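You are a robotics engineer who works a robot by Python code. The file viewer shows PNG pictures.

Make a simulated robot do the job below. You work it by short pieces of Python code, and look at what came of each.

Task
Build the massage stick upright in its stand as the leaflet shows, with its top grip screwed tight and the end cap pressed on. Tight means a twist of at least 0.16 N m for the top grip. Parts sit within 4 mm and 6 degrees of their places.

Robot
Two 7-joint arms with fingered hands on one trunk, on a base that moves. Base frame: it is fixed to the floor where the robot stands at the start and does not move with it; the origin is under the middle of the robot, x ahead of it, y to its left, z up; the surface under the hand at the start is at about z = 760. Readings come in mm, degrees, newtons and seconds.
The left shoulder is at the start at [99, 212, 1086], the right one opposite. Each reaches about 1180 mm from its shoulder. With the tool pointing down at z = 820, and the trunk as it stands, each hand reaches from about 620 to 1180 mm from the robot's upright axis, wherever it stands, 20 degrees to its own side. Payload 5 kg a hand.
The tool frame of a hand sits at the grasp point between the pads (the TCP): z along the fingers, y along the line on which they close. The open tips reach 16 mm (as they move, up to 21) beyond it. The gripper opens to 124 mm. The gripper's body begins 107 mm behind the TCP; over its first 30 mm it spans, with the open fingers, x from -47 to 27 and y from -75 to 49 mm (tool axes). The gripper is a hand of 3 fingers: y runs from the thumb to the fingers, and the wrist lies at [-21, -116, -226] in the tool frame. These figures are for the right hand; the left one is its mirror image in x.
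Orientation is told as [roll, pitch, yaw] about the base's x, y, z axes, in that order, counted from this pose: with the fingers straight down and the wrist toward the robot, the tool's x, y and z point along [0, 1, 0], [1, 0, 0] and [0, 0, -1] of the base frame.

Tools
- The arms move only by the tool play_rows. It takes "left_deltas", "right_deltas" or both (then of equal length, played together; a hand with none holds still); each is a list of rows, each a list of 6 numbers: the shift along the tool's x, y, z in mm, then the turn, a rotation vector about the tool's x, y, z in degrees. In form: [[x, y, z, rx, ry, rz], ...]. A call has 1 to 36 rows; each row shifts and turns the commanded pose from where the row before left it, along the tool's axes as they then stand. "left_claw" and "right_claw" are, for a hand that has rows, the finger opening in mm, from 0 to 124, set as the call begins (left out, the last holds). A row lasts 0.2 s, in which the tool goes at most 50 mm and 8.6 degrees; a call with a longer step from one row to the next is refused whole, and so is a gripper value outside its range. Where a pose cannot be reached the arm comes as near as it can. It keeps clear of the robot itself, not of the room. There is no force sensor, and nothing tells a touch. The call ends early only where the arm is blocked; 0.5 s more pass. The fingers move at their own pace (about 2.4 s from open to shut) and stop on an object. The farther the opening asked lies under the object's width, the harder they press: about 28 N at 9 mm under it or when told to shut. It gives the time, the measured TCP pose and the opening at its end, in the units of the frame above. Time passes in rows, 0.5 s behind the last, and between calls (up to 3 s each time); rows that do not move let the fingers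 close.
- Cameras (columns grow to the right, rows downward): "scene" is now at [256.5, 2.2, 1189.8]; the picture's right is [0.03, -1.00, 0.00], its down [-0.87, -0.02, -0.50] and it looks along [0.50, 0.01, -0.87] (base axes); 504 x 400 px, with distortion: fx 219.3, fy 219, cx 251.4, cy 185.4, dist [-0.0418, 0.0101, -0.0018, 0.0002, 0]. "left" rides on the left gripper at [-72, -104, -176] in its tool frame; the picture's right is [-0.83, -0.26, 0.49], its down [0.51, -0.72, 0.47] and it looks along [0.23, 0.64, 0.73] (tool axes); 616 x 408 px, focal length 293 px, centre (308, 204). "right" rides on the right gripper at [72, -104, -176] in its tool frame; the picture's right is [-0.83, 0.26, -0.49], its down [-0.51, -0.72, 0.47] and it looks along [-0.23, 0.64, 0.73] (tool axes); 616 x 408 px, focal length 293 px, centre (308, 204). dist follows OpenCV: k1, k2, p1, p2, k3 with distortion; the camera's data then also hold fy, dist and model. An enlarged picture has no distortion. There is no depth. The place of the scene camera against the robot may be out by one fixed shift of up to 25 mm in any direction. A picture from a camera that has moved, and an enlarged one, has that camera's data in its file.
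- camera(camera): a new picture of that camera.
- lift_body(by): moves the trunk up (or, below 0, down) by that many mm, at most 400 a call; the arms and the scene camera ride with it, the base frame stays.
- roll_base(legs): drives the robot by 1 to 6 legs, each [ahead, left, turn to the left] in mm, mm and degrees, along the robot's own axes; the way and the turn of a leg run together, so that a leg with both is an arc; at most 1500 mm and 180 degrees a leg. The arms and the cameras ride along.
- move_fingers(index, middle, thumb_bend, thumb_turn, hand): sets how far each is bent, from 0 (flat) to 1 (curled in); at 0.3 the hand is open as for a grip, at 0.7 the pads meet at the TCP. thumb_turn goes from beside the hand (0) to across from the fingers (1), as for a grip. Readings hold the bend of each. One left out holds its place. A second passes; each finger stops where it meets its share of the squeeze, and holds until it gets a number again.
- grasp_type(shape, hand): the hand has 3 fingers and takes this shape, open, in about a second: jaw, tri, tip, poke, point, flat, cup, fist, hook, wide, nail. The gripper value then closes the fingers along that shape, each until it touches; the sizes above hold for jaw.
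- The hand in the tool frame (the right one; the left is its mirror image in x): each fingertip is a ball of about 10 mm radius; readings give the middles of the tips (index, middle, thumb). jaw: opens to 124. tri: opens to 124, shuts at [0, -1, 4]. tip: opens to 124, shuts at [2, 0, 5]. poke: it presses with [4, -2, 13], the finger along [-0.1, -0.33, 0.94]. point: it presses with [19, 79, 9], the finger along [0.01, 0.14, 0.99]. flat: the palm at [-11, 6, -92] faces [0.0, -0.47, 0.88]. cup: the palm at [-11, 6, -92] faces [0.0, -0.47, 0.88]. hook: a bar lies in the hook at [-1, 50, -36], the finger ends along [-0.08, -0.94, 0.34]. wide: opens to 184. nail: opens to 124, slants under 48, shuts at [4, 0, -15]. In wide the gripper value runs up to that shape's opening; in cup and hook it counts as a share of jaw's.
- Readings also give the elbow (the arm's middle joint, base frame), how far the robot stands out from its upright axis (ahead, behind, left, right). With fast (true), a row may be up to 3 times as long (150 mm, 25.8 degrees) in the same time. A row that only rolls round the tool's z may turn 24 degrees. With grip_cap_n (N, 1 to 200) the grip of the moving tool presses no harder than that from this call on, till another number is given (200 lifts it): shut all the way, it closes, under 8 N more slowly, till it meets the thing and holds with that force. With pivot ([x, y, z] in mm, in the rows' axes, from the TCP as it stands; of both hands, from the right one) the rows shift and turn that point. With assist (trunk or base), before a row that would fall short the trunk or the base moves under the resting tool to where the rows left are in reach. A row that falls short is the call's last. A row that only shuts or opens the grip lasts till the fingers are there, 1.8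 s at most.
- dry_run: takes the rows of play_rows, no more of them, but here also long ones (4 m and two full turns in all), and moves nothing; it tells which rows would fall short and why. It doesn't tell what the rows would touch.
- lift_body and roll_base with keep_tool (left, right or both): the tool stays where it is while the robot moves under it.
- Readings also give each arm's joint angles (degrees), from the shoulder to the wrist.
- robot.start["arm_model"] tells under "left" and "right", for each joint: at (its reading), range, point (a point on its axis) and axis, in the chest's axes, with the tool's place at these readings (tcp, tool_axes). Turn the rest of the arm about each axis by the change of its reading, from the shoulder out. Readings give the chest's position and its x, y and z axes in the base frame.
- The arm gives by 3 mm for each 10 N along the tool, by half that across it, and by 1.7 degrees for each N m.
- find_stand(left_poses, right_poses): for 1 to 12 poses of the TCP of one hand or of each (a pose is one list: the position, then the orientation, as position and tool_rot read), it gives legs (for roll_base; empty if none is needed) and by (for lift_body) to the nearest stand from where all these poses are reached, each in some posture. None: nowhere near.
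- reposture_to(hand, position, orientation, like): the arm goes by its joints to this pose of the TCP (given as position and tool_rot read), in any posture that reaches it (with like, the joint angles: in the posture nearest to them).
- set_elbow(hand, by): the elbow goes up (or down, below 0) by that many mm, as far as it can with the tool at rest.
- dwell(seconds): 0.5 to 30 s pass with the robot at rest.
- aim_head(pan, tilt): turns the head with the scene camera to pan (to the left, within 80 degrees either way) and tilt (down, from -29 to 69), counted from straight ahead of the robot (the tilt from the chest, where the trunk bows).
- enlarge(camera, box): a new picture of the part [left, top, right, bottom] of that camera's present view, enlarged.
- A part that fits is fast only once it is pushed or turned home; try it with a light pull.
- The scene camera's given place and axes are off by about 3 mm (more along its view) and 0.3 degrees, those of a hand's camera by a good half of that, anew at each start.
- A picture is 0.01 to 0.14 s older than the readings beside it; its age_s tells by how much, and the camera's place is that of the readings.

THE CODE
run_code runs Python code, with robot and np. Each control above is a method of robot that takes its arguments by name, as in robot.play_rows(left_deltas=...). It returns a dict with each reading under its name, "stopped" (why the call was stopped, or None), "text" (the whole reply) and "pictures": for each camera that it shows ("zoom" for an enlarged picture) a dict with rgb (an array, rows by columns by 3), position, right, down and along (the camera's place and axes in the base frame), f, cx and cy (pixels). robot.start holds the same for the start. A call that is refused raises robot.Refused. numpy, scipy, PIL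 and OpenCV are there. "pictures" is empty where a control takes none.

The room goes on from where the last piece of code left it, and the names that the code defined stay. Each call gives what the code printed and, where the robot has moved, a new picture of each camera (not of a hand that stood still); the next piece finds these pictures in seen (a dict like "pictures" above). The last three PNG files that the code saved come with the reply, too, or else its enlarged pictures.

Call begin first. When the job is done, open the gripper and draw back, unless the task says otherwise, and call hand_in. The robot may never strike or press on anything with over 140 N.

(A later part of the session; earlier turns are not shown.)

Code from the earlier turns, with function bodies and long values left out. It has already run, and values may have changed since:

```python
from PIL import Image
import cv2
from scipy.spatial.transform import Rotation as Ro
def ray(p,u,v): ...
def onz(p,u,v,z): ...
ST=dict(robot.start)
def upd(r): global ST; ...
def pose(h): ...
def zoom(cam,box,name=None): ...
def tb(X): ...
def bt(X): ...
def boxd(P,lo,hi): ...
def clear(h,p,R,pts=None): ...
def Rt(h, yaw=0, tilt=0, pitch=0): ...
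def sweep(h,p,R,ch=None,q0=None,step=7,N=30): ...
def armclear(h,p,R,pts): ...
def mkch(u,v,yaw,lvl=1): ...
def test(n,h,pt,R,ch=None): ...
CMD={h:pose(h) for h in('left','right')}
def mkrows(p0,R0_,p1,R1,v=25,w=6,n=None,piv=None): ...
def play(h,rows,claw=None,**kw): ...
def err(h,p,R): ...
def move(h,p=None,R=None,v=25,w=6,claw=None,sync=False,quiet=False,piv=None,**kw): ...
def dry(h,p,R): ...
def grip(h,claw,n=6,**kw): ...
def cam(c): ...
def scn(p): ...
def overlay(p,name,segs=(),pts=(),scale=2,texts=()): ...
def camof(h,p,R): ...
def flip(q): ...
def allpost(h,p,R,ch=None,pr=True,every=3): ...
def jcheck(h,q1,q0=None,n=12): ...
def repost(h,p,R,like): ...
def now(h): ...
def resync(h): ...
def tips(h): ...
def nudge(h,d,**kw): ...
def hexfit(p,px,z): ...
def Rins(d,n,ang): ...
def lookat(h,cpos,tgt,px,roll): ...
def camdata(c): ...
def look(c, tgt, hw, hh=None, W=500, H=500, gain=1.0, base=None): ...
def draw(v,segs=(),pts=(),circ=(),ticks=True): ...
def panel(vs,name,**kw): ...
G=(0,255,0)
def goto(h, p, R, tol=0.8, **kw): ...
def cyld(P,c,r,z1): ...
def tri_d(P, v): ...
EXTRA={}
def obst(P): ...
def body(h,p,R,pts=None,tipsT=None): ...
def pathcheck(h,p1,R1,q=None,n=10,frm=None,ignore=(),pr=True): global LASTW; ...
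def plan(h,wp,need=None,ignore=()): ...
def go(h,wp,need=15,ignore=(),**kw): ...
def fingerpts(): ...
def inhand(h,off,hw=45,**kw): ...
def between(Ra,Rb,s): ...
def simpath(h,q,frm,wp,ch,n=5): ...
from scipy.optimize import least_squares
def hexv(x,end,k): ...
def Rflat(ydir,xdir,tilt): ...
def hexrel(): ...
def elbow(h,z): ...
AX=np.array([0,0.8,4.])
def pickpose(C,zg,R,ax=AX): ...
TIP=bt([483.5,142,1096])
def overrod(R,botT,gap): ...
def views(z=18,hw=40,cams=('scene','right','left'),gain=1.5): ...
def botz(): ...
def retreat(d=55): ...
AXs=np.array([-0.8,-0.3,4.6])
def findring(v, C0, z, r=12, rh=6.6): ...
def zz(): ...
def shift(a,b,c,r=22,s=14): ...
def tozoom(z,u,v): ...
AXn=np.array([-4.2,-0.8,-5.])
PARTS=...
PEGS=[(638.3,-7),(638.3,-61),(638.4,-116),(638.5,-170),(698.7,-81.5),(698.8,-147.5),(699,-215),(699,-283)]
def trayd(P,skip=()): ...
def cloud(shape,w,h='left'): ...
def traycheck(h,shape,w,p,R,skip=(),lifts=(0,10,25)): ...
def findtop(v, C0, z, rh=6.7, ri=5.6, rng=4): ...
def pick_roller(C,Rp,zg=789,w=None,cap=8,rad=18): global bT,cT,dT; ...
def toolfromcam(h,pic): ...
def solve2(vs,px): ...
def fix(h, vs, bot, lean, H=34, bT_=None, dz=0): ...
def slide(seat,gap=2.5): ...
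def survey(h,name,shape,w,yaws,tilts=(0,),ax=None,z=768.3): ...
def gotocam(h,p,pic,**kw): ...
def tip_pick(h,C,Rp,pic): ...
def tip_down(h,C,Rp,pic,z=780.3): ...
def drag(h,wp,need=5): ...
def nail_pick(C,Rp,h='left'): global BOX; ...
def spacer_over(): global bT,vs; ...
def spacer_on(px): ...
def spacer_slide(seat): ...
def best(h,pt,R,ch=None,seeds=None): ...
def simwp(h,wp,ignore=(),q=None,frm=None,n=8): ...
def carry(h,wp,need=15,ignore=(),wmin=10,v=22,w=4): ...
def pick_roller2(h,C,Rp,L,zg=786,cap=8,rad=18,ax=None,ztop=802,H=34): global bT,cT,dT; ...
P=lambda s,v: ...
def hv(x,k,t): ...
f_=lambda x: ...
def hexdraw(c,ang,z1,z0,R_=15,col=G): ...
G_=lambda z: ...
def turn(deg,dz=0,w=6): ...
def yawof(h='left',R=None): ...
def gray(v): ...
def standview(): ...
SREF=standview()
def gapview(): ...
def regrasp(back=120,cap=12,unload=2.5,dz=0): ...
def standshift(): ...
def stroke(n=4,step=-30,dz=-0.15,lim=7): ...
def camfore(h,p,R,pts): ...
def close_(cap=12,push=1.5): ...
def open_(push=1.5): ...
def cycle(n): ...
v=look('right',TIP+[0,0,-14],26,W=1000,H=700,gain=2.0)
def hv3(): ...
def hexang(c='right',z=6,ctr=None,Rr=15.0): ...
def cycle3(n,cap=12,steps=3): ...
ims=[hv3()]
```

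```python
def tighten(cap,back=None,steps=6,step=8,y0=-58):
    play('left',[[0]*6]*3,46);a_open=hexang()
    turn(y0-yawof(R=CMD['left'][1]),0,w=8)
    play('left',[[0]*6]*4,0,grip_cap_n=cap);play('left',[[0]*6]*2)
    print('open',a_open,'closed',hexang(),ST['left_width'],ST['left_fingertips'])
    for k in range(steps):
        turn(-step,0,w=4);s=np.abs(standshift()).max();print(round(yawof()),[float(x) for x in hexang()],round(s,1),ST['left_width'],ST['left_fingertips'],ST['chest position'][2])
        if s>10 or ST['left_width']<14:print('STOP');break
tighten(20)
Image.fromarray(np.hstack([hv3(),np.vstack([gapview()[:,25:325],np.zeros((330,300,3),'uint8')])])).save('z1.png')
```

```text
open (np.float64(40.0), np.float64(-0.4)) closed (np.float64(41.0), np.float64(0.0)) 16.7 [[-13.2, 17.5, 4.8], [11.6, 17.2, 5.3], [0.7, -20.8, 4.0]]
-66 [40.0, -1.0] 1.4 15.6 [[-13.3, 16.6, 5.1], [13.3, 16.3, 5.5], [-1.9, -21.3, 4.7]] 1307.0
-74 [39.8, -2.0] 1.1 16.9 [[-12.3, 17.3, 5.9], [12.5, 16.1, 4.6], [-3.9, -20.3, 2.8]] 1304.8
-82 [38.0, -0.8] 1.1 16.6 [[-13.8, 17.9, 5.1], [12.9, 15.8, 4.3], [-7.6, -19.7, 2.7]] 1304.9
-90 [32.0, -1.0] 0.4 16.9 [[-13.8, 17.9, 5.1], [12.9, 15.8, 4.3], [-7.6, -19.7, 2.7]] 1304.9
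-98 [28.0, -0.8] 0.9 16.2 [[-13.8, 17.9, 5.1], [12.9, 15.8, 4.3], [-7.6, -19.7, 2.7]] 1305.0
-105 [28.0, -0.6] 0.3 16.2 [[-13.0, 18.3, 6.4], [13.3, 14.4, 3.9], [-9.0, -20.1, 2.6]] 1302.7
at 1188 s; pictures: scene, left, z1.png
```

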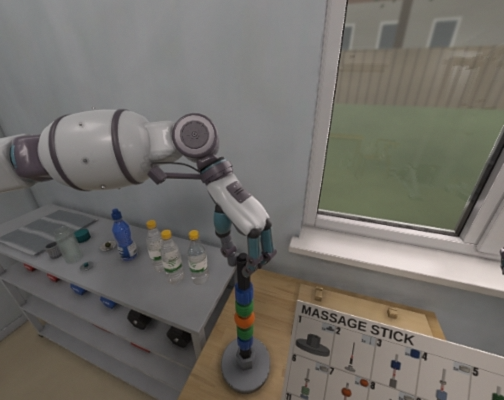

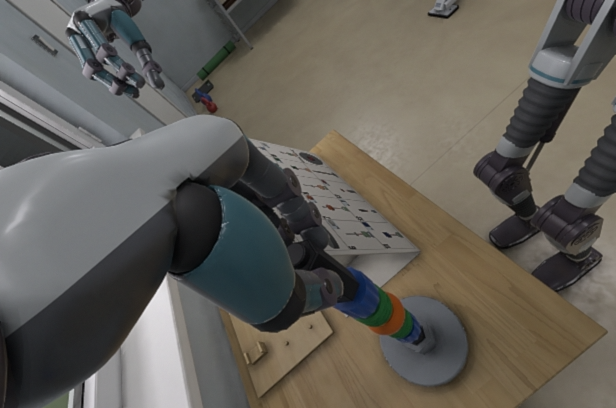

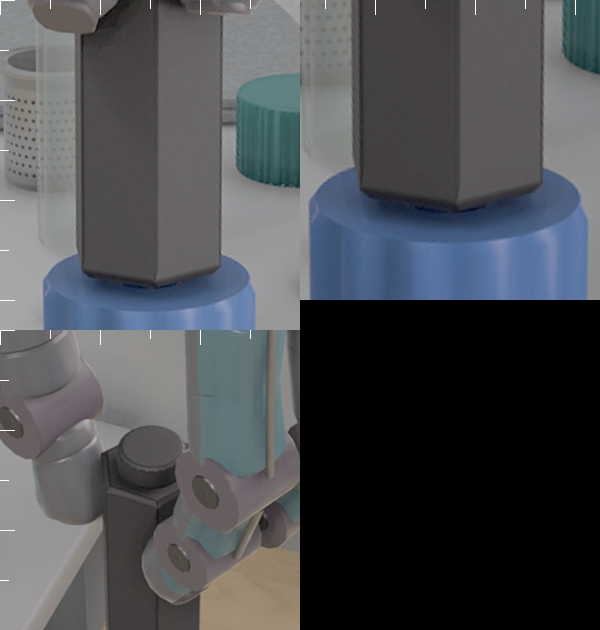

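```python
BOXES=[([150,40,260,120],0),([395,0,495,60],0),([290,115,390,185],760),([545,295,615,365],760),([225,310,335,400],768),([10,20,110,90],None),([385,225,465,285],760)]
def snap(boxes=BOXES):
    b=cam('left');A=np.stack([b['right'],b['down'],b['along']],1);out=[]
    for bx,zz_ in boxes:
        z=zoom('left',bx);out.append((z,cv2.GaussianBlur(cv2.cvtColor(np.asarray(z['rgb']).astype('uint8'),cv2.COLOR_RGB2GRAY),(0,0),1.5)))
    return b,A,out
def springback(S0,S1,boxes=BOXES,pr=True):
    b0,A0,o0=S0;b1,A1,o1=S1;X=[];D1=[];B=[]
    for bi,((bx,zp),(z0,g0),(z1,g1)) in enumerate(zip(boxes,o0,o1)):
        pts=cv2.goodFeaturesToTrack(g0,25,0.15,20,blockSize=9)
        if pts is None: continue
        p1,st,er=cv2.calcOpticalFlowPyrLK(g0,g1,pts,None,winSize=(41,41),maxLevel=3)
        fl=(p1-pts)[:,0];med=np.median(fl,0);ok=(st[:,0]==1)&(np.linalg.norm(fl-med,axis=1)<2.0)
        if pr:print(bx,ok.sum(),med.round(2))
        for a,b in zip(pts[ok,0],p1[ok,0]):
            o,d=ray(z0,*a);t=2500 if zp is None else (zp-o[2])/d[2]
            if not 0<t<6000:t=4000
            X.append(A0.T@(d*t));D1.append(A1.T@ray(z1,*b)[1]);B.append(bi)
    X=np.array(X);D1=np.array(D1);D1/=np.linalg.norm(D1,axis=1)[:,None]
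    p,R=toolfromcam('left',b0);tc=A0.T@(p-b0['position'])
    def f(x):
        Rm=Ro.from_rotvec(np.radians(x[:3])).as_matrix();Y=(X-tc-x[3:])@Rm+tc;return ((Y/np.linalg.norm(Y,axis=1)[:,None])-D1).ravel()*1800
    s=least_squares(f,np.zeros(6),loss='soft_l1');return tb(A0@s.x[:3]),tb(A0@s.x[3:]),np.abs(s.fun).mean()
np.set_printoptions(precision=3,suppress=True)
S0=snap();print(ST['left_tool_rot'],ST['left_joint angles'])
play('left',[[0]*6]*4,46);S1=snap();print(ST['left_tool_rot'],ST['left_joint angles'],hexang())
print(springback(S0,S1))
play('left',[[0]*6]*4);S2=snap();print(springback(S1,S2,pr=False))
np.set_printoptions(precision=1,suppress=True)
Image.fromarray(gapview()).save('z1.png')
```

```text
[0.2, -0.4, -96.3] [125.5, 72.6, -95.2, 125.3, 124.8, -67.4, -48.1]
[-0.1, -0.4, -97.3] [125.4, 72.4, -95.2, 125.1, 125.2, -67.9, -48.9] (np.float64(28.0), np.float64(-0.4))
[150, 40, 260, 120] 13 [-19.75  16.54]
[395, 0, 495, 60] 6 [-37.48  16.83]
[290, 115, 390, 185] 9 [-16.41  10.5 ]
[545, 295, 615, 365] 0 [-38.97  -8.08]
[225, 310, 335, 400] 0 [-4.26 33.74]
[10, 20, 110, 90] 11 [-24.19  19.18]
[385, 225, 465, 285] 8 [-13.5    4.21]
(array([ 0.081,  0.2  , -0.84 ]), array([0.117, 0.819, 0.768]), np.float64(0.7157536232442234))
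(array([-0.002,  0.007, -0.001]), array([ 0.056, -0.094, -0.077]), np.float64(0.19022690915347842))
at 1191 s; pictures: scene, left, z1.png
```

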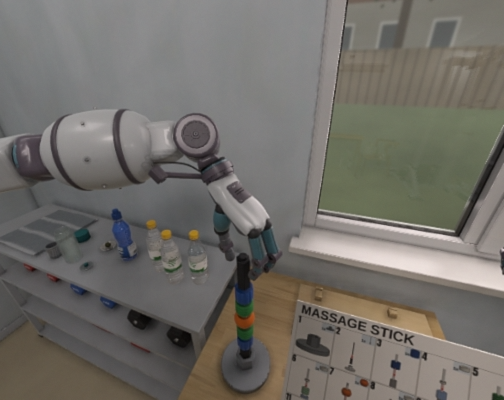

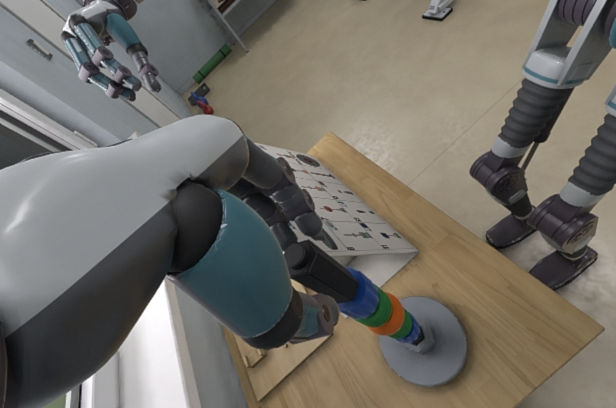

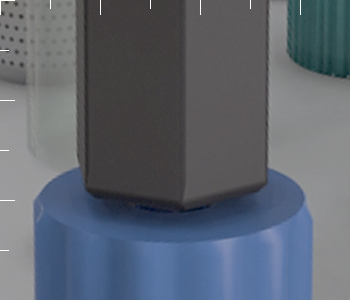

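```python
nudge('left',[0,0,50],v=10,quiet=True)
EXTRA['stack']=((483,142),24,1081);EXTRA['rod']=((483,142),15,1169)
C=bt(PARTS['cap'][0])
for shape,w,ax,z in(('tri',37,AX,780.5),('nail',39,AXn,768.3),('tip',38,AXs,780.3)):
    for yaw in range(-120,-40,10):
      R=Rt('left',yaw,0);p=pickpose(C,z,R,ax);t=[a for a in traycheck('left',shape,w,p,R,['cap','tray']) if a[1]!='tray'][:1];c=[c for c in clear('left',p,R) if c[1]!='table'][:1]
      print(shape,yaw,t,c,best('left',tb(p),R)[1:])
```

```text
tri -120 [(0.0, 'peg')] [(58, 'sill', 'wrist')] ((56, 1288), [116.0, 14.0, -135.0, 74.0, 160.0, -41.0, -97.0], (1075, 1288))
tri -110 [(0.0, 'peg')] [(68, 'sill', 'wrist')] ((59, 1293), [116.0, 16.0, -134.0, 78.0, 159.0, -33.0, -88.0], (1056, 1293))
tri -100 [(0.0, 'peg')] [(60, 'leaf', 'cam')] ((64, 1300), [117.0, 17.0, -135.0, 82.0, 156.0, -25.0, -78.0], (1067, 1300))
tri -90 [(0.0, 'peg')] [(41, 'leaf', 'cam')] ((65, 1319), [120.0, 17.0, -139.0, 86.0, 158.0, -16.0, -70.0], (1112, 1319))
tri -80 [(2.7, 'peg')] [(25, 'leaf', 'cam')] ((56, 1341), [123.0, 15.0, -144.0, 90.0, 163.0, -6.0, -64.0], (1170, 1341))
tri -70 [(0.0, 'peg')] [(10, 'leaf', 'cam')] ((47, 1353), [124.0, 13.0, -146.0, 93.0, 31.0, -3.0, 78.0], (1225, 1353))
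tri -60 [(0.0, 'peg')] [(-1, 'leaf', 'cam')] ((39, 1356), [124.0, 13.0, -145.0, 96.0, 22.0, -11.0, 95.0], (1279, 1356))
tri -50 [(0.0, 'peg')] [(-8, 'leaf', 'cam')] ((23, 1349), [124.0, 14.0, -143.0, 98.0, 26.0, -21.0, 98.0], (1317, 1349))
nail -120 [(0.0, 'peg')] [(41, 'sill', 'wrist')] ((44, 1270), [113.0, 13.0, -135.0, 71.0, 161.0, -42.0, -99.0], (1111, 1270))
nail -110 [(0.0, 'peg')] [(52, 'sill', 'wrist')] ((49, 1165), [98.0, 24.0, -105.0, 75.0, 119.0, -46.0, -67.0], (1046, 1275))
nail -100 [(3.8, 'peg')] [(66, 'sill', 'wrist')] ((54, 1200), [103.0, 24.0, -114.0, 79.0, 121.0, -35.0, -58.0], (1056, 1281))
nail -90 [(7.9, 'peg')] [(52, 'fin', 'cam')] ((57, 1300), [117.0, 16.0, -139.0, 83.0, 159.0, -16.0, -72.0], (1099, 1300))
nail -80 [(3.7, 'peg')] [(31, 'fin', 'cam')] ((51, 1317), [120.0, 15.0, -142.0, 87.0, 157.0, -7.0, -60.0], (1156, 1317))
nail -70 [(0.3, 'peg')] [(16, 'fin', 'cam')] ((42, 1334), [122.0, 13.0, -146.0, 90.0, 24.0, -2.0, 84.0], (1240, 1334))
nail -60 [(0.0, 'peg')] [(14, 'leaf', 'cam')] ((32, 1335), [122.0, 13.0, -145.0, 93.0, 20.0, -11.0, 95.0], (1281, 1335))
nail -50 [(0.0, 'peg')] [(6, 'leaf', 'cam')] ((20, 1341), [123.0, 12.0, -146.0, 96.0, 20.0, -19.0, 105.0], None)
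tip -120 [(0.0, 'peg')] [(59, 'sill', 'wrist')] ((55, 1288), [116.0, 14.0, -135.0, 74.0, 160.0, -41.0, -97.0], (1075, 1288))
tip -110 [(0.0, 'peg')] [(68, 'sill', 'wrist')] ((59, 1293), [116.0, 16.0, -134.0, 78.0, 159.0, -33.0, -88.0], (1056, 1293))
tip -100 [(3.3, 'peg')] [(60, 'leaf', 'cam')] ((63, 1300), [117.0, 17.0, -135.0, 82.0, 156.0, -25.0, -78.0], (1067, 1300))
tip -90 [(7.4, 'peg')] [(42, 'leaf', 'cam')] ((65, 1319), [120.0, 17.0, -139.0, 86.0, 158.0, -16.0, -70.0], (1112, 1319))
tip -80 [(3.7, 'peg')] [(25, 'leaf', 'cam')] ((57, 1341), [123.0, 15.0, -144.0, 89.0, 163.0, -6.0, -64.0], (1169, 1341))
tip -70 [(0.0, 'peg')] [(11, 'leaf', 'cam')] ((48, 1353), [124.0, 13.0, -146.0, 93.0, 32.0, -3.0, 77.0], (1225, 1353))
tip -60 [(0.0, 'peg')] [(0, 'leaf', 'cam')] ((40, 1356), [124.0, 13.0, -145.0, 95.0, 22.0, -11.0, 95.0], (1256, 1356))
tip -50 [(0.0, 'peg')] [(-8, 'leaf', 'cam')] ((24, 1350), [124.0, 14.0, -143.0, 98.0, 27.0, -20.0, 97.0], (1298, 1350))
at 1192 s; pictures: scene, left
```

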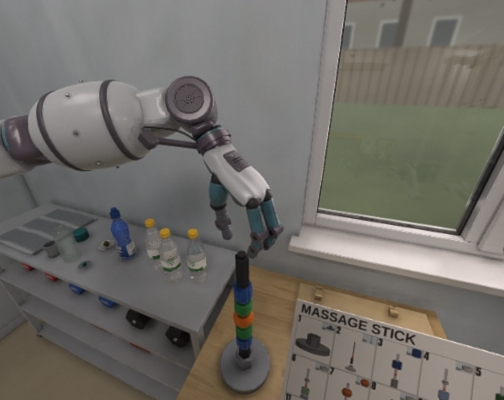

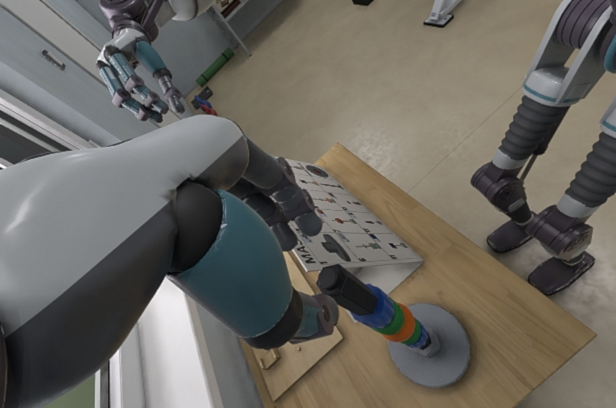

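```python
Rp=Rt('left',-82,0)
wp=[(bt([560,150,1205]),Rt('left',-90,0)),(bt([640,130,1150]),Rp),(bt([690,20,990]),Rp),(bt([675,-120,880]),Rp),(pickpose(C,780.5+45,Rp),Rp)]
print(simwp('left',wp))
carry('left',wp[:4],need=12,wmin=0)
elbow('left',1320);now('left');grip('left',37,n=2,grip_cap_n=7)
carry('left',wp[4:],need=12,wmin=0,v=14);now('left')
v=look('left',C-[0,0,5],40,W=800,H=800,gain=1.4);L=cam('left')
Image.fromarray(draw(v,circ=[(C,12.5,G),(C-[0,0,16],14.5,G)]+[(bt([a,b,777]),4,G) for a,b in PEGS])).save('z1.png')
```

```text
(True, 32, (6, 'leaf', 'cam'), [[130, 70, -92, 116, 123, -69, -36, 1345], [125, 64, -95, 109, 116, -62, -33, 1338], [114, 50, -101, 100, 108, -47, -31, 1290], [108, 34, -106, 94, 97, -36, -20, 1245], [105, 30, -108, 92, 92, -32, -16, 1220]])
0 (15, 'rod', 'tip') q [129  70 -92 116 123 -70 -36] elz 1347.1 w 45.7
1 (58, 'rod', 'tip') q [124  64 -93 108 116 -63 -33] elz 1331.0 w 45.7
2 (68, 'rod', 'cam') q [ 115   50 -100  100  108  -48  -31] elz 1284.5 w 45.7
3 (35, 'leaf', 'cam') q [ 108   34 -105   94   97  -37  -19] elz 1238.5 w 45.7
elbow [ 515.5  347.4 1322.8] [ 121.   30. -123.   94.  113.  -25.  -26.]
clear [(37, 'leaf', 'cam'), (55, 'rod', 'fore'), (88, 'stack', 'fore')] elz 1322.8
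left width 36.1 [0.59, 0.59, 0.58, 1.0] [[-12.0, 26.9, 5.2], [12.1, 27.2, 4.6], [0.4, -27.9, 3.4]]
Traceback (most recent call last):
  File "code229", line 7, in <module>
    carry('left',wp[4:],need=12,wmin=0,v=14);now('left')
    ~~~~~^^^^^^^^^^^^^^^^^^^^^^^^^^^^^^^^^^^
  File "code145", line 5, in carry
    if not ok or mc[0]<need or m6<8: raise RuntimeError(f'wp {i} {ok} {m6} {mc} {out}')
                                     ^^^^^^^^^^^^^^^^^^^^^^^^^^^^^^^^^^^^^^^^^^^^^^^^^^
RuntimeError: wp 0 True 20 (6, 'leaf', 'cam') [[118, 25, -127, 92, 109, -20, -21, 1302]]
at 1204 s; pictures: scene, left
```

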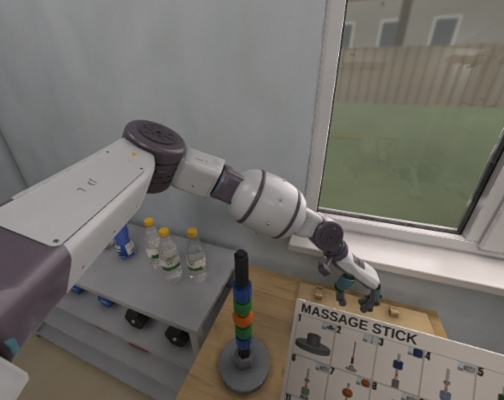

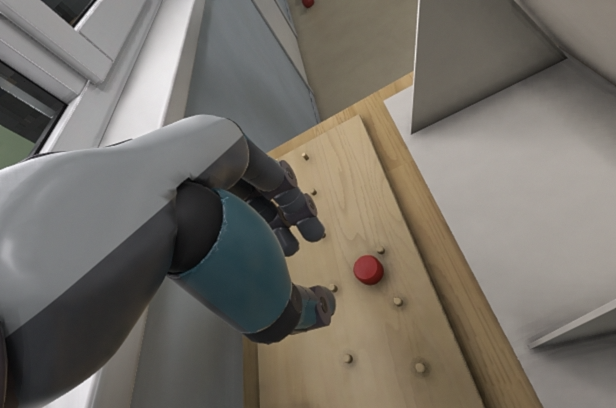

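```python
v=look('left',C-[0,0,5],45,W=800,H=800,gain=1.4);L=cam('left')
Image.fromarray(draw(v,circ=[(C,12.5,G),(C-[0,0,16],14.5,G)]+[(bt([a,b,777]),4,G) for a,b in PEGS])).save('z1.png')
for yaw in(-82,-86,-90):
  for tilt in(0,4):
    R=Rt('left',yaw,tilt)
    print(yaw,tilt,[[c[0] for c in clear('left',pickpose(C,z,R),R) if c[1] in('leaf','fin')][0] for z in(860,840,825,810,795,781)],traycheck('left','tri',36,pickpose(C,781,R),R,['cap'])[:2])
```

```text
-82 0 [13, 4, 6, 13, 20, 27] [(2.0, 'tray'), (2.6, 'peg')]
-82 4 [26, 18, 18, 22, 29, 36] [(1.2, 'tray'), (2.2, 'peg')]
-86 0 [19, 12, 13, 19, 27, 34] [(1.0, 'peg'), (2.0, 'tray')]
-86 4 [33, 26, 25, 29, 36, 43] [(0.7, 'peg'), (1.2, 'tray')]
-90 0 [26, 20, 21, 26, 34, 41] [(0.0, 'peg'), (2.0, 'tray')]
-90 4 [40, 34, 33, 36, 43, 50] [(0.0, 'peg'), (1.2, 'tray')]
at 1204 s; pictures: z1.png
```

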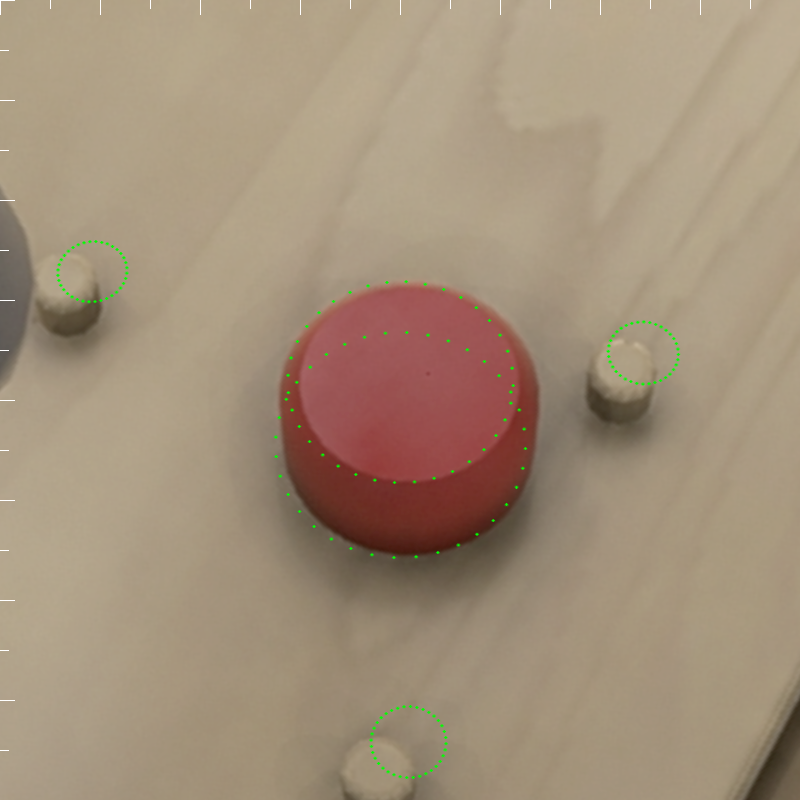

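```python
C=onz(v,409,383,784);print(tb(C))
Rp=Rt('left',-91,0)
carry('left',[(bt([680,-130,875]),Rp)],need=12,wmin=0)
upd(robot.grasp_type(shape='nail',hand='left'));grip('left',40,n=4,grip_cap_n=5);resync('left')
carry('left',[(pickpose(C,768.3+50,Rp,AXn)+bt([6,0,0]),Rp),(pickpose(C,768.3+24,Rp,AXn),Rp)],need=12,wmin=0,v=12);now('left')
v=look('left',C-[0,0,5],40,W=700,H=700,gain=1.5);L=cam('left')
Image.fromarray(draw(v,circ=[(C,12.3,G),(C-[0,0,16],14.5,G)])).save('z1.png')
```

```text
[ 657.9 -150.2  784. ]
0 (39, 'leaf', 'cam') q [ 115   30 -115   90  118  -34  -41] elz 1279.7 w 38.2
left width 40.3 [0.68, 0.93, 0.5, 1.0] [[-3.9, 29.5, -15.2], [13.2, -3.8, -55.5], [-3.1, -31.2, -16.2]]
0 (35, 'leaf', 'cam') q [ 111   26 -117   87  115  -29  -40] elz 1249.6 w 40.3
1 (32, 'table', 'tip') q [ 109   25 -118   86  115  -27  -41] elz 1232.5 w 40.3
clear [(30, 'table', 'tip'), (45, 'leaf', 'cam'), (51, 'stack', 'fore')] elz 1232.5
at 1211 s; pictures: scene, left, z1.png
```

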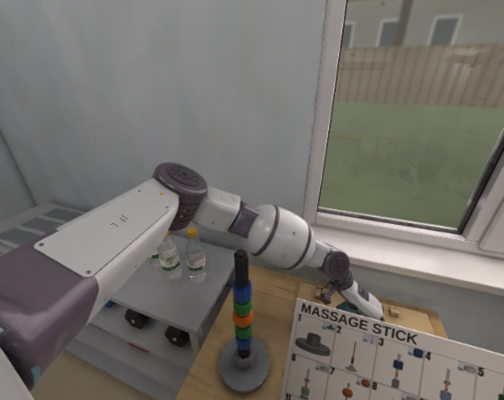

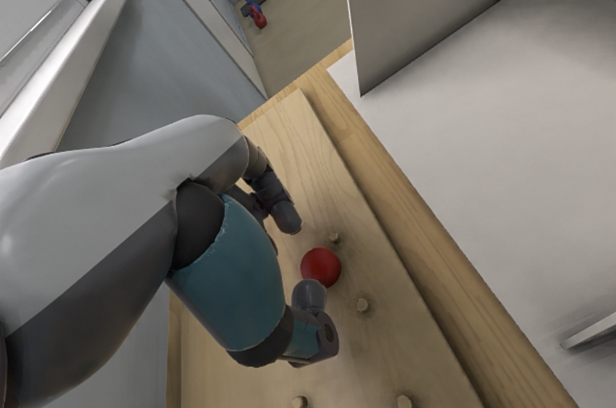

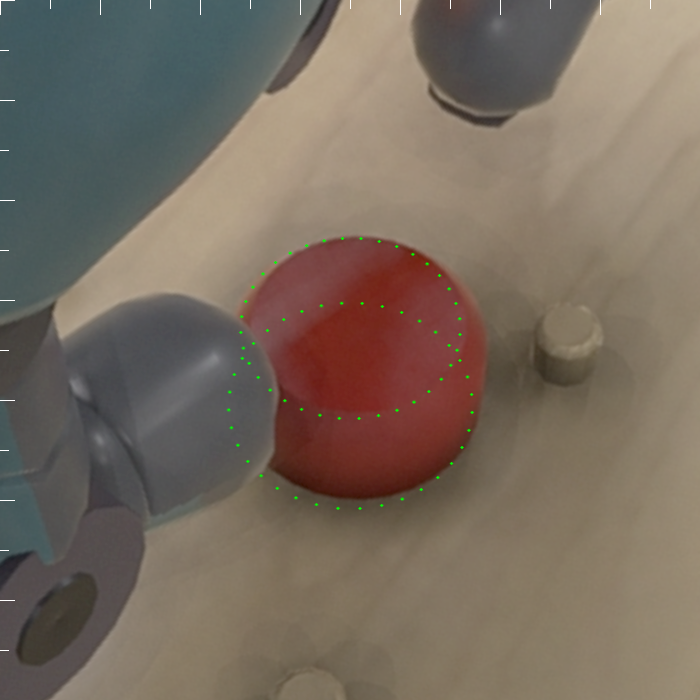

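```python
C=onz(v,357,324,783);print(tb(C))
axn=np.array([-4.4,-0.3,-5])
gotocam('left',pickpose(C,768.3+8,Rp,axn),L,v=6);now('left')
v=look('left',C-[0,0,5],40,W=700,H=700,gain=1.5);L=cam('left')
Image.fromarray(draw(v,circ=[(C,12.3,G),(C-[0,0,15],14.5,G)])).save('z1.png')
```

```text
[ 657.7 -151.3  783. ]
left tab [ 663.4 -151.9  771.9] err [ 1.9 -0.6 -1.5] [ 0.  -0.3  0.2] w 40.3 q [ 108.   25. -118.   85.  114.  -27.  -41.] el [ 524.  309. 1221.]
clear [(16, 'table', 'tip'), (48, 'stack', 'fore'), (52, 'leaf', 'cam')] elz 1221.1
at 1212 s; pictures: scene, left, z1.png
```

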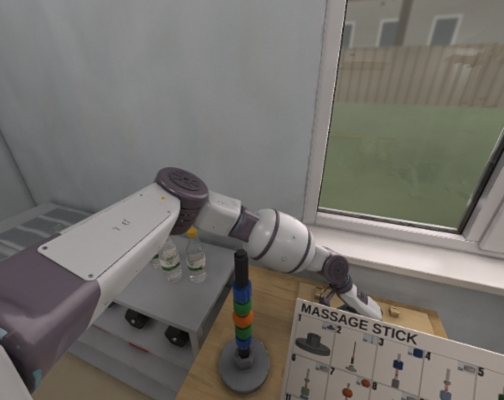

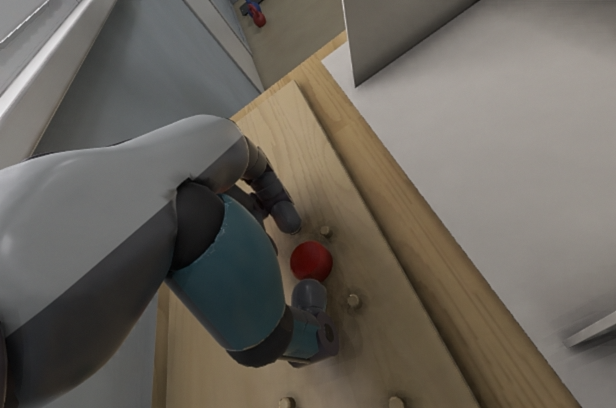

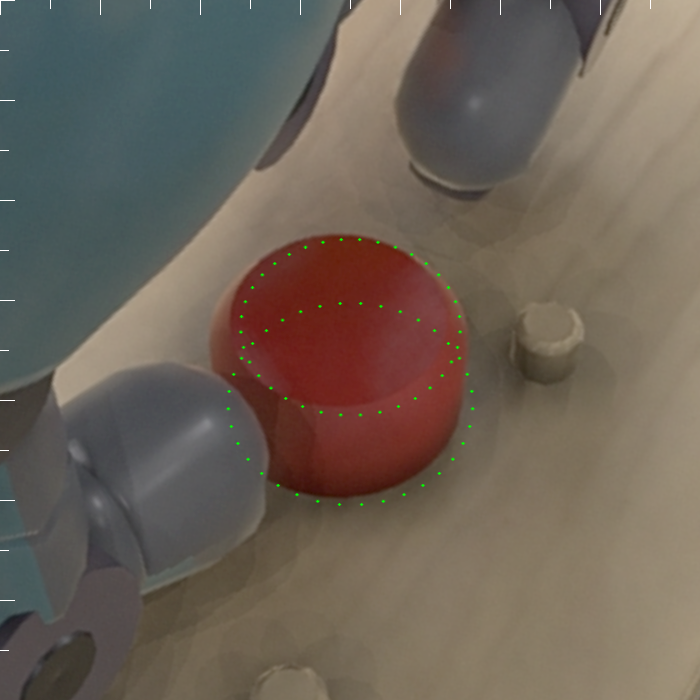

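```python
C=onz(v,339,321,783);print(tb(C))
gotocam('left',pickpose(C,768.6,Rp,axn),L,v=4);print(tips('left')-tb(C));now('left')
BOX=[255,195,355,315]
z0,g0=zz()
grip('left',0,n=4,grip_cap_n=5);grip('left',None,n=2);z1,g1=zz()
nudge('left',[0,0,16],v=5,quiet=True)
for d in([14,10,4],[0,20,4]): nudge('left',d,v=15,quiet=True)
za,ga=zz()
for d in([10,-20,0],[-10,20,0]): nudge('left',d,v=20,quiet=True)
upd(robot.dwell(seconds=8));zb,gb=zz();print(ST['left_width'],ST['left_fingertips'])
Image.fromarray(np.hstack([G_(z)[:,120:480] for z in(z0,z1,za,zb)])).save('z1.png')
```

```text
[ 659. -151.  783.]
left tab [ 662.3 -151.7  766.4] err [ 0.8 -0.5  1.5] [ 0.  -0.2  0.1] w 40.8 q [ 107.   25. -118.   84.  114.  -27.  -42.] el [ 522.  310. 1215.]
[[ -0.9 -31.7  -1.3]
 [ 16.4   2.8  38.9]
 [  0.6  30.5  -0.4]]
clear [(11, 'table', 'tip'), (46, 'stack', 'fore'), (50, 'leaf', 'fore')] elz 1215.3
left width 23.7 [0.72, 0.98, 0.5, 1.0] [[-4.3, 21.4, -14.4], [13.3, -5.7, -65.9], [-2.3, -23.7, -16.6]]
left width 23.6 [0.72, 1.0, 0.5, 1.0] [[-4.3, 21.4, -14.4], [13.1, -3.7, -68.4], [-2.3, -23.7, -16.6]]
22.7 [[-4.5, 20.8, -14.5], [13.5, -4.0, -66.5], [-3.1, -24.0, -15.1]]
at 1229 s; pictures: scene, left, z1.png
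```

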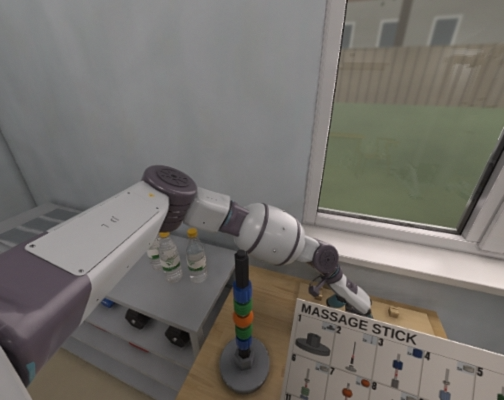

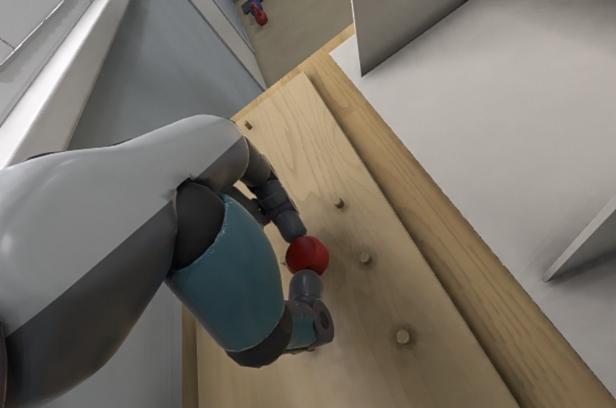

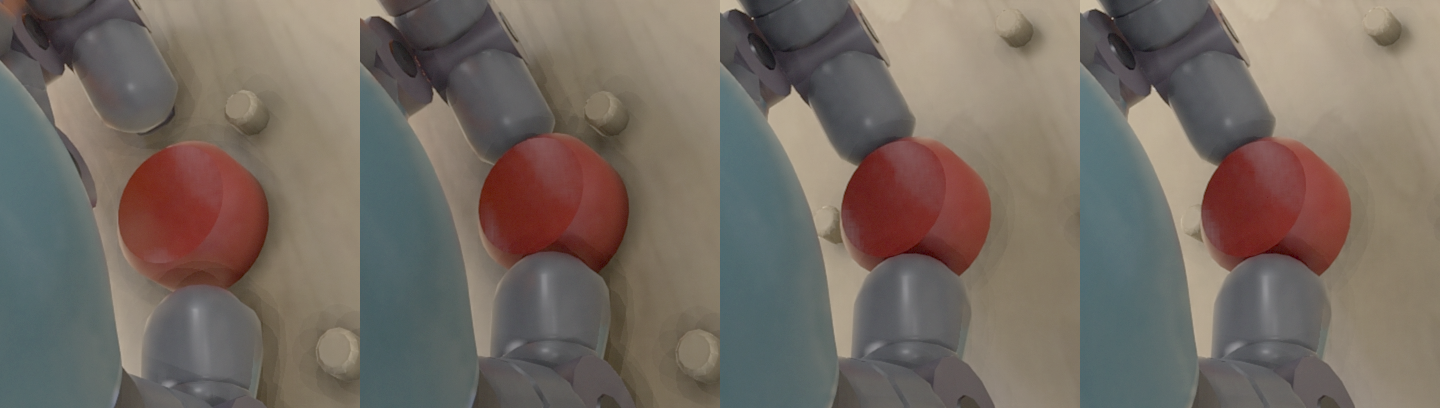

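```python
nudge('left',[-4,0,-24],v=5);z0,g0=zz()
grip('left',36,n=3)
nudge('left',[0,0,-3],v=2);print(tips('left'));z1,g1=zz()
v=look('left',pose('left')[0]+bt([-4,0,15]),40,W=700,H=700,gain=1.5);L=cam('left')
Image.fromarray(np.hstack([G_(z)[:,120:480] for z in(z0,z1)])).save('z1.png');Image.fromarray(draw(v)).save('z2.png')
```

```text
left tab [ 673.2 -120.2  764.9] err [1.4 1.1 0. ] [ 0.1 -0.7  0.1] w 23.2 q [ 106.   28. -117.   84.  115.  -28.  -45.] el [ 512.  335. 1216.]
left width 37.8 [0.69, 0.93, 0.5, 1.0] [[-3.7, 29.2, -14.9], [13.3, -4.9, -56.9], [-3.2, -29.4, -15.5]]
left tab [ 673.6 -120.8  765.7] err [1.9 0.6 3.8] [-0.2 -0.6  0.2] w 36.9 q [ 106.   28. -116.   84.  116.  -28.  -46.] el [ 515.  334. 1213.]
[[ 669.3 -148.3  780.5]
 [ 686.4 -115.8  822.7]
 [ 670.6  -91.3  781. ]]
at 1233 s; pictures: scene, left, z1.png, z2.png
```

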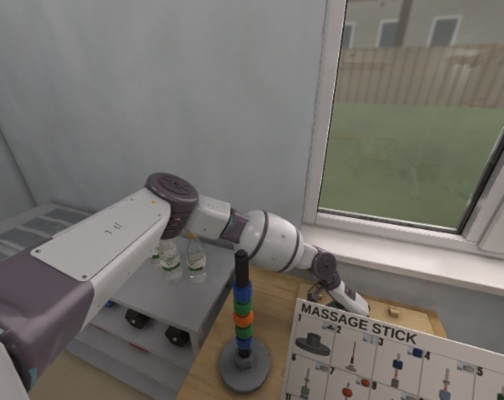

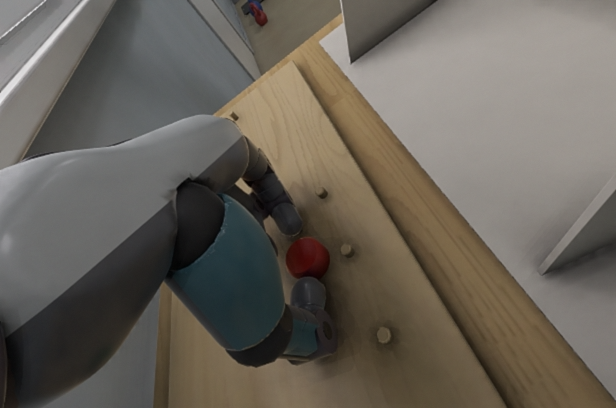

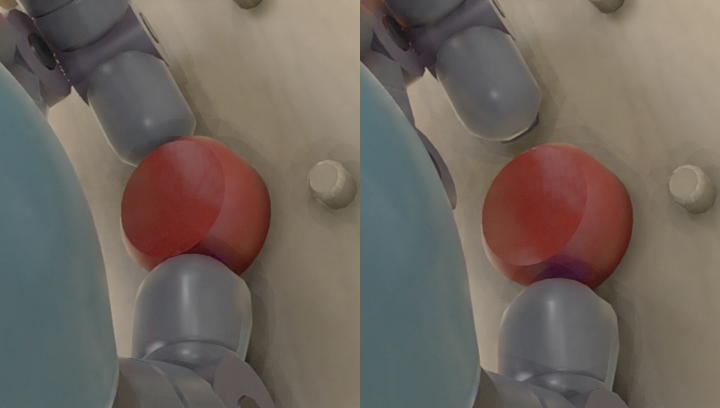

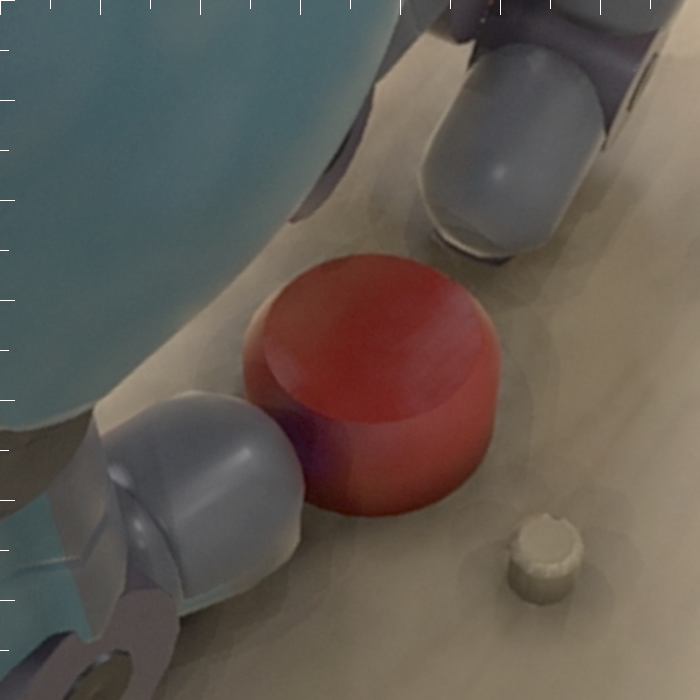

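```python
nudge('left',[0,0,2.3],v=2,quiet=True)
z0,g0=zz()
grip('left',0,n=4,grip_cap_n=5);grip('left',None,n=2);z1,g1=zz()
nudge('left',[0,0,20],v=5,quiet=True)
for d in([10,20,0],[-10,-20,0]): nudge('left',d,v=20,quiet=True)
za,ga=zz()
for d in([10,20,8],[0,-20,0],[0,20,-8],[-10,-20,0]): nudge('left',d,v=22,quiet=True)
upd(robot.dwell(seconds=10));zb,gb=zz();print(ST['left_width'],ST['left_fingertips'],shift(ga,gb,(290,175),r=34));now('left')
Image.fromarray(np.hstack([G_(z)[:,120:480] for z in(z0,z1,za,zb)])).save('z1.png')
```

```text
left width 24.5 [0.72, 0.99, 0.5, 1.0] [[-5.2, 21.1, -14.7], [13.8, -3.8, -67.7], [-3.5, -23.2, -17.1]]
left width 24.4 [0.72, 1.0, 0.5, 1.0] [[-5.2, 21.1, -14.7], [13.7, -2.7, -68.4], [-3.5, -23.2, -17.1]]
23.0 [[-5.1, 19.8, -15.2], [13.1, -2.8, -65.2], [-3.3, -24.2, -16.5]] [0.5 1.2]
clear [(27, 'table', 'tip'), (51, 'stack', 'fore'), (53, 'leaf', 'cam')] elz 1228.6
at 1253 s; pictures: scene, left, z1.png
```

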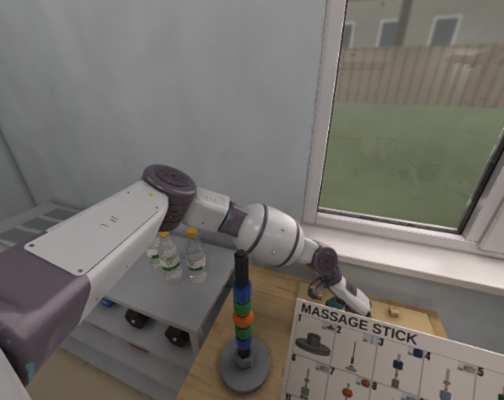

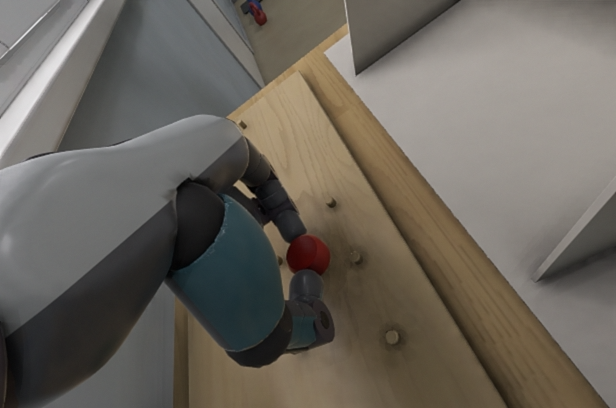

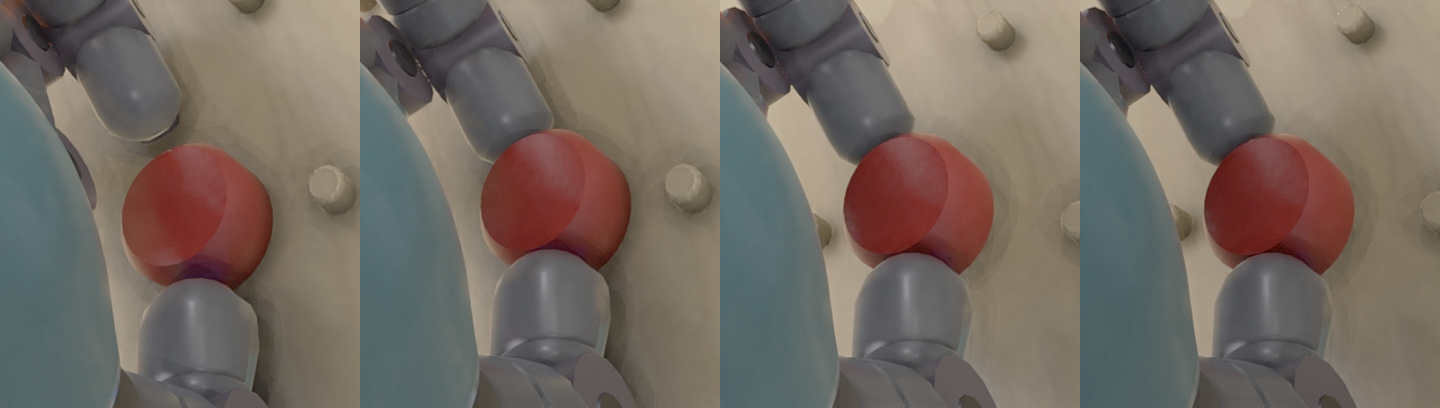

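```python
PARTS.pop('cap');bT=np.array([-4.8,-1.0,-3.0]);STUB=bt([483.6,141.5,1167.5])
Rr_=Rt('left',-72,0)
wp=[(bt([685,-110,880]),Rp),(bt([690,20,1000]),Rt('left',-80,0)),(bt([620,140,1190]),Rr_),(STUB+[0,0,14]-Rr_@bT,Rr_)]
print(simwp('left',wp,[('rod','tip')]))
carry('left',wp,need=12,ignore=[('rod','tip')],wmin=19,v=22)
def cviews(z=10,hw=32,cams=('scene','right','left')): return [look(cn,STUB+[0,0,z],hw,gain=1.7) for cn in cams]
vs=cviews();panel(vs,'z1.png',segs=[(STUB-[0,0,50],STUB+[0,0,80],G)])
```

```text
(True, 30, (40, 'table', 'tip'), [[115, 31, -115, 90, 118, -35, -42, 1282], [128, 47, -118, 101, 117, -39, -33, 1358], [149, 65, -117, 114, 119, -55, -22, 1404], [155, 76, -118, 133, 112, -57, -10, 1369]])
0 (40, 'table', 'tip') q [ 115   32 -115   91  117  -34  -41] elz 1286.0 w 23.0
1 (65, 'leaf', 'cam') q [ 129   47 -118  102  117  -38  -32] elz 1361.4 w 23.0
2 (66, 'rod', 'cam') q [ 148   66 -116  114  118  -56  -22] elz 1401.0 w 22.9
3 (102, 'stack', 'tip') q [ 147   77 -110  134  110  -58   -9] elz 1356.2 w 22.9
at 1261 s; pictures: scene, left, z1.png
```

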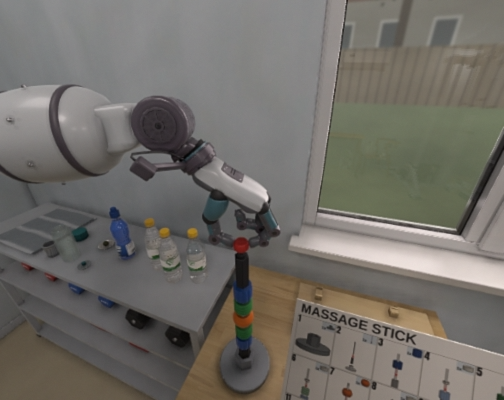

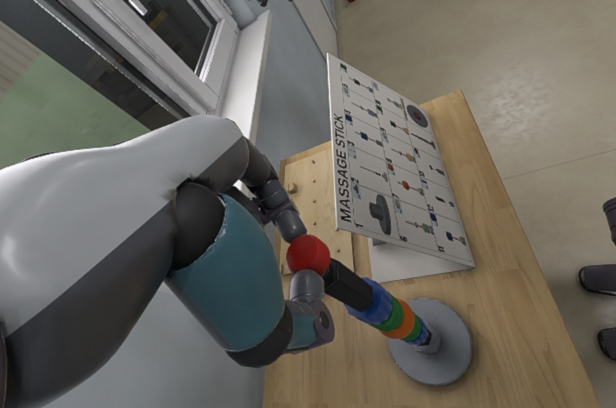

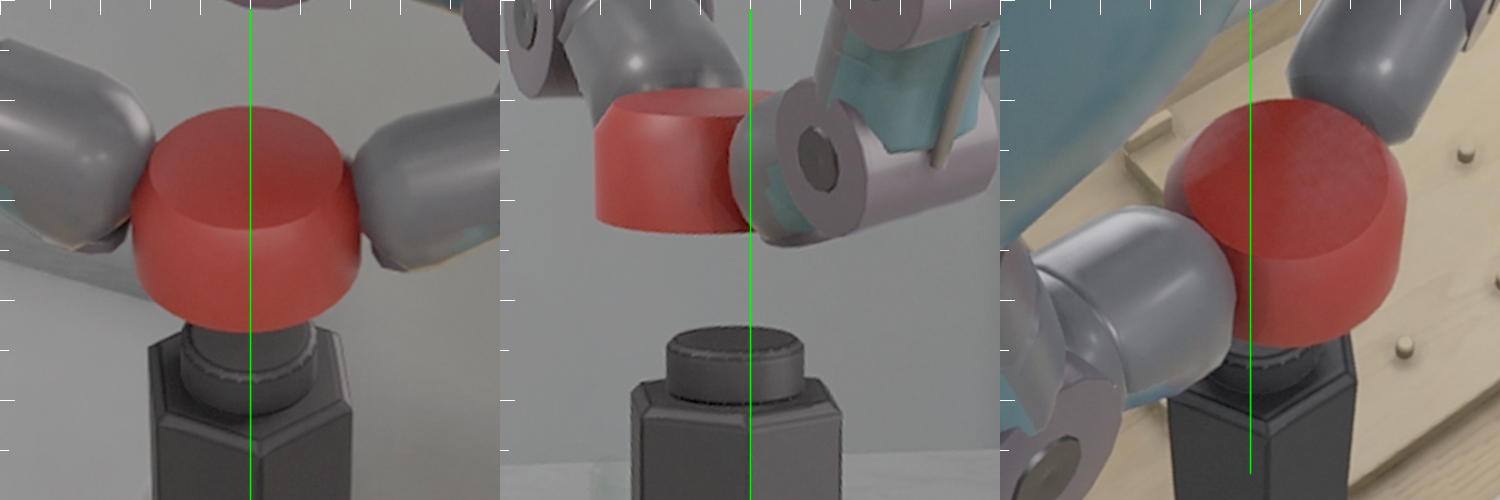

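```python
d=solve2(vs[:2],[-2.5,-27]);print(tb(-d))
move('left',CMD['left'][0]-d-[0,0,11],v=5,quiet=True)
vs=cviews(4,28);panel(vs,'z1.png',segs=[(STUB-[0,0,50],STUB+[0,0,80],G)])
```

```text
[3.7 1.2 0. ]
at 1262 s; pictures: scene, left, z1.png
```

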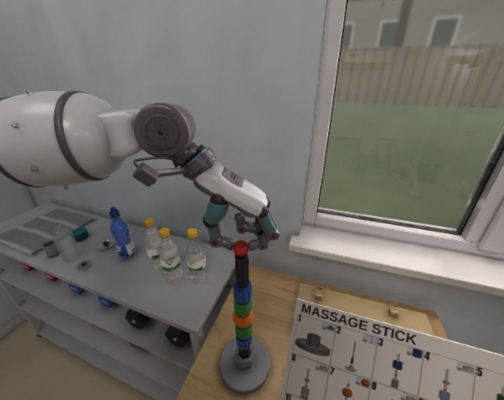

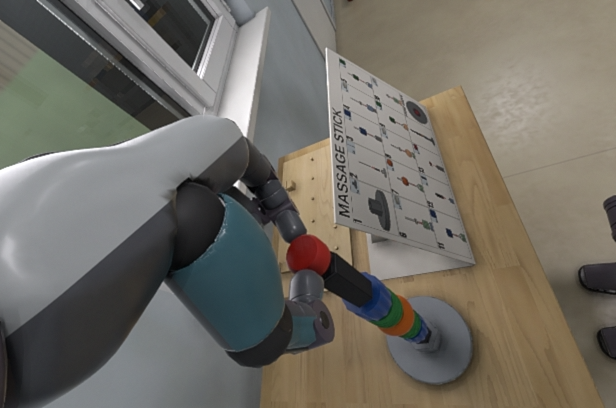

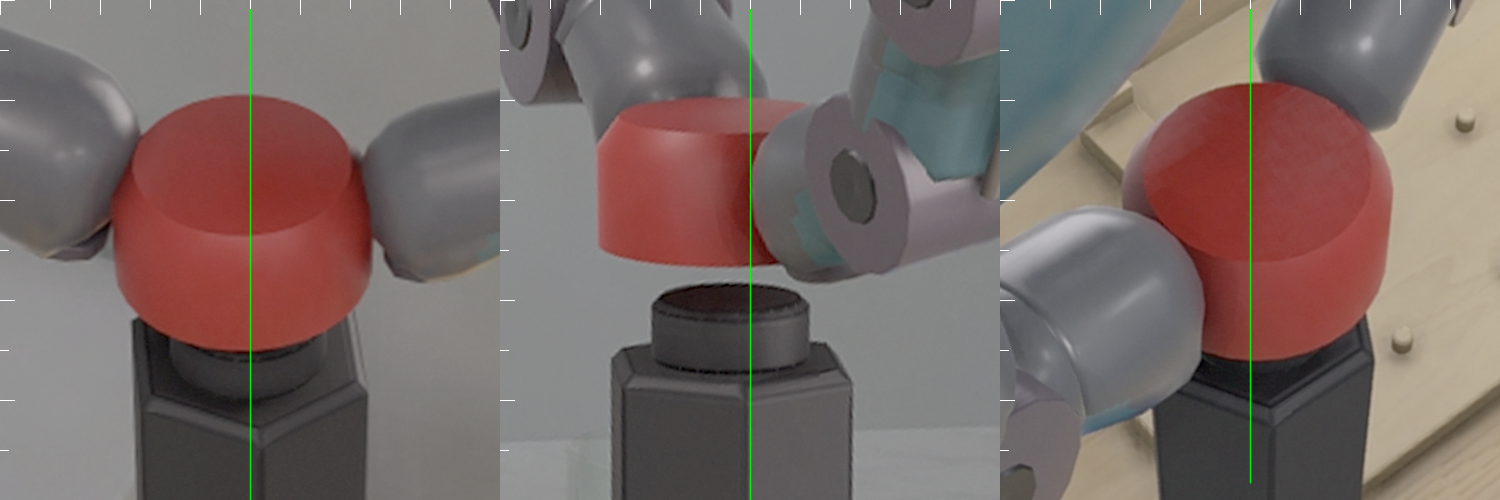

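```python
d=solve2(vs[:2],[-5,-2])
move('left',CMD['left'][0]-d-[0,0,4],v=3,quiet=True)
def cv2_(): return np.vstack([draw(look(c_,STUB+[0,0,0],26,W=350,H=330,gain=1.7)) for c_ in('right','scene')])
ims=[cv2_()]
for dz in(-3,-2.5,-2):
    nudge('left',[0,0,dz],v=1.5,quiet=True);ims.append(cv2_());print(CMD['left'][0][2],pose('left')[0][2],ST['left_width'],ST['left_fingertips'])
Image.fromarray(np.hstack(ims)).save('z1.png')
```

```text
1160.5 1159.1 22.9 [[-5.1, 19.8, -15.2], [13.1, -2.8, -65.2], [-3.3, -24.2, -16.5]]
1158.0 1156.1 23.0 [[-5.1, 19.8, -15.2], [13.1, -2.8, -65.2], [-3.3, -24.2, -16.5]]
1156.0 1153.5 23.0 [[-5.1, 19.8, -15.2], [13.1, -2.8, -65.2], [-3.3, -24.2, -16.5]]
at 1266 s; pictures: scene, left, z1.png
```

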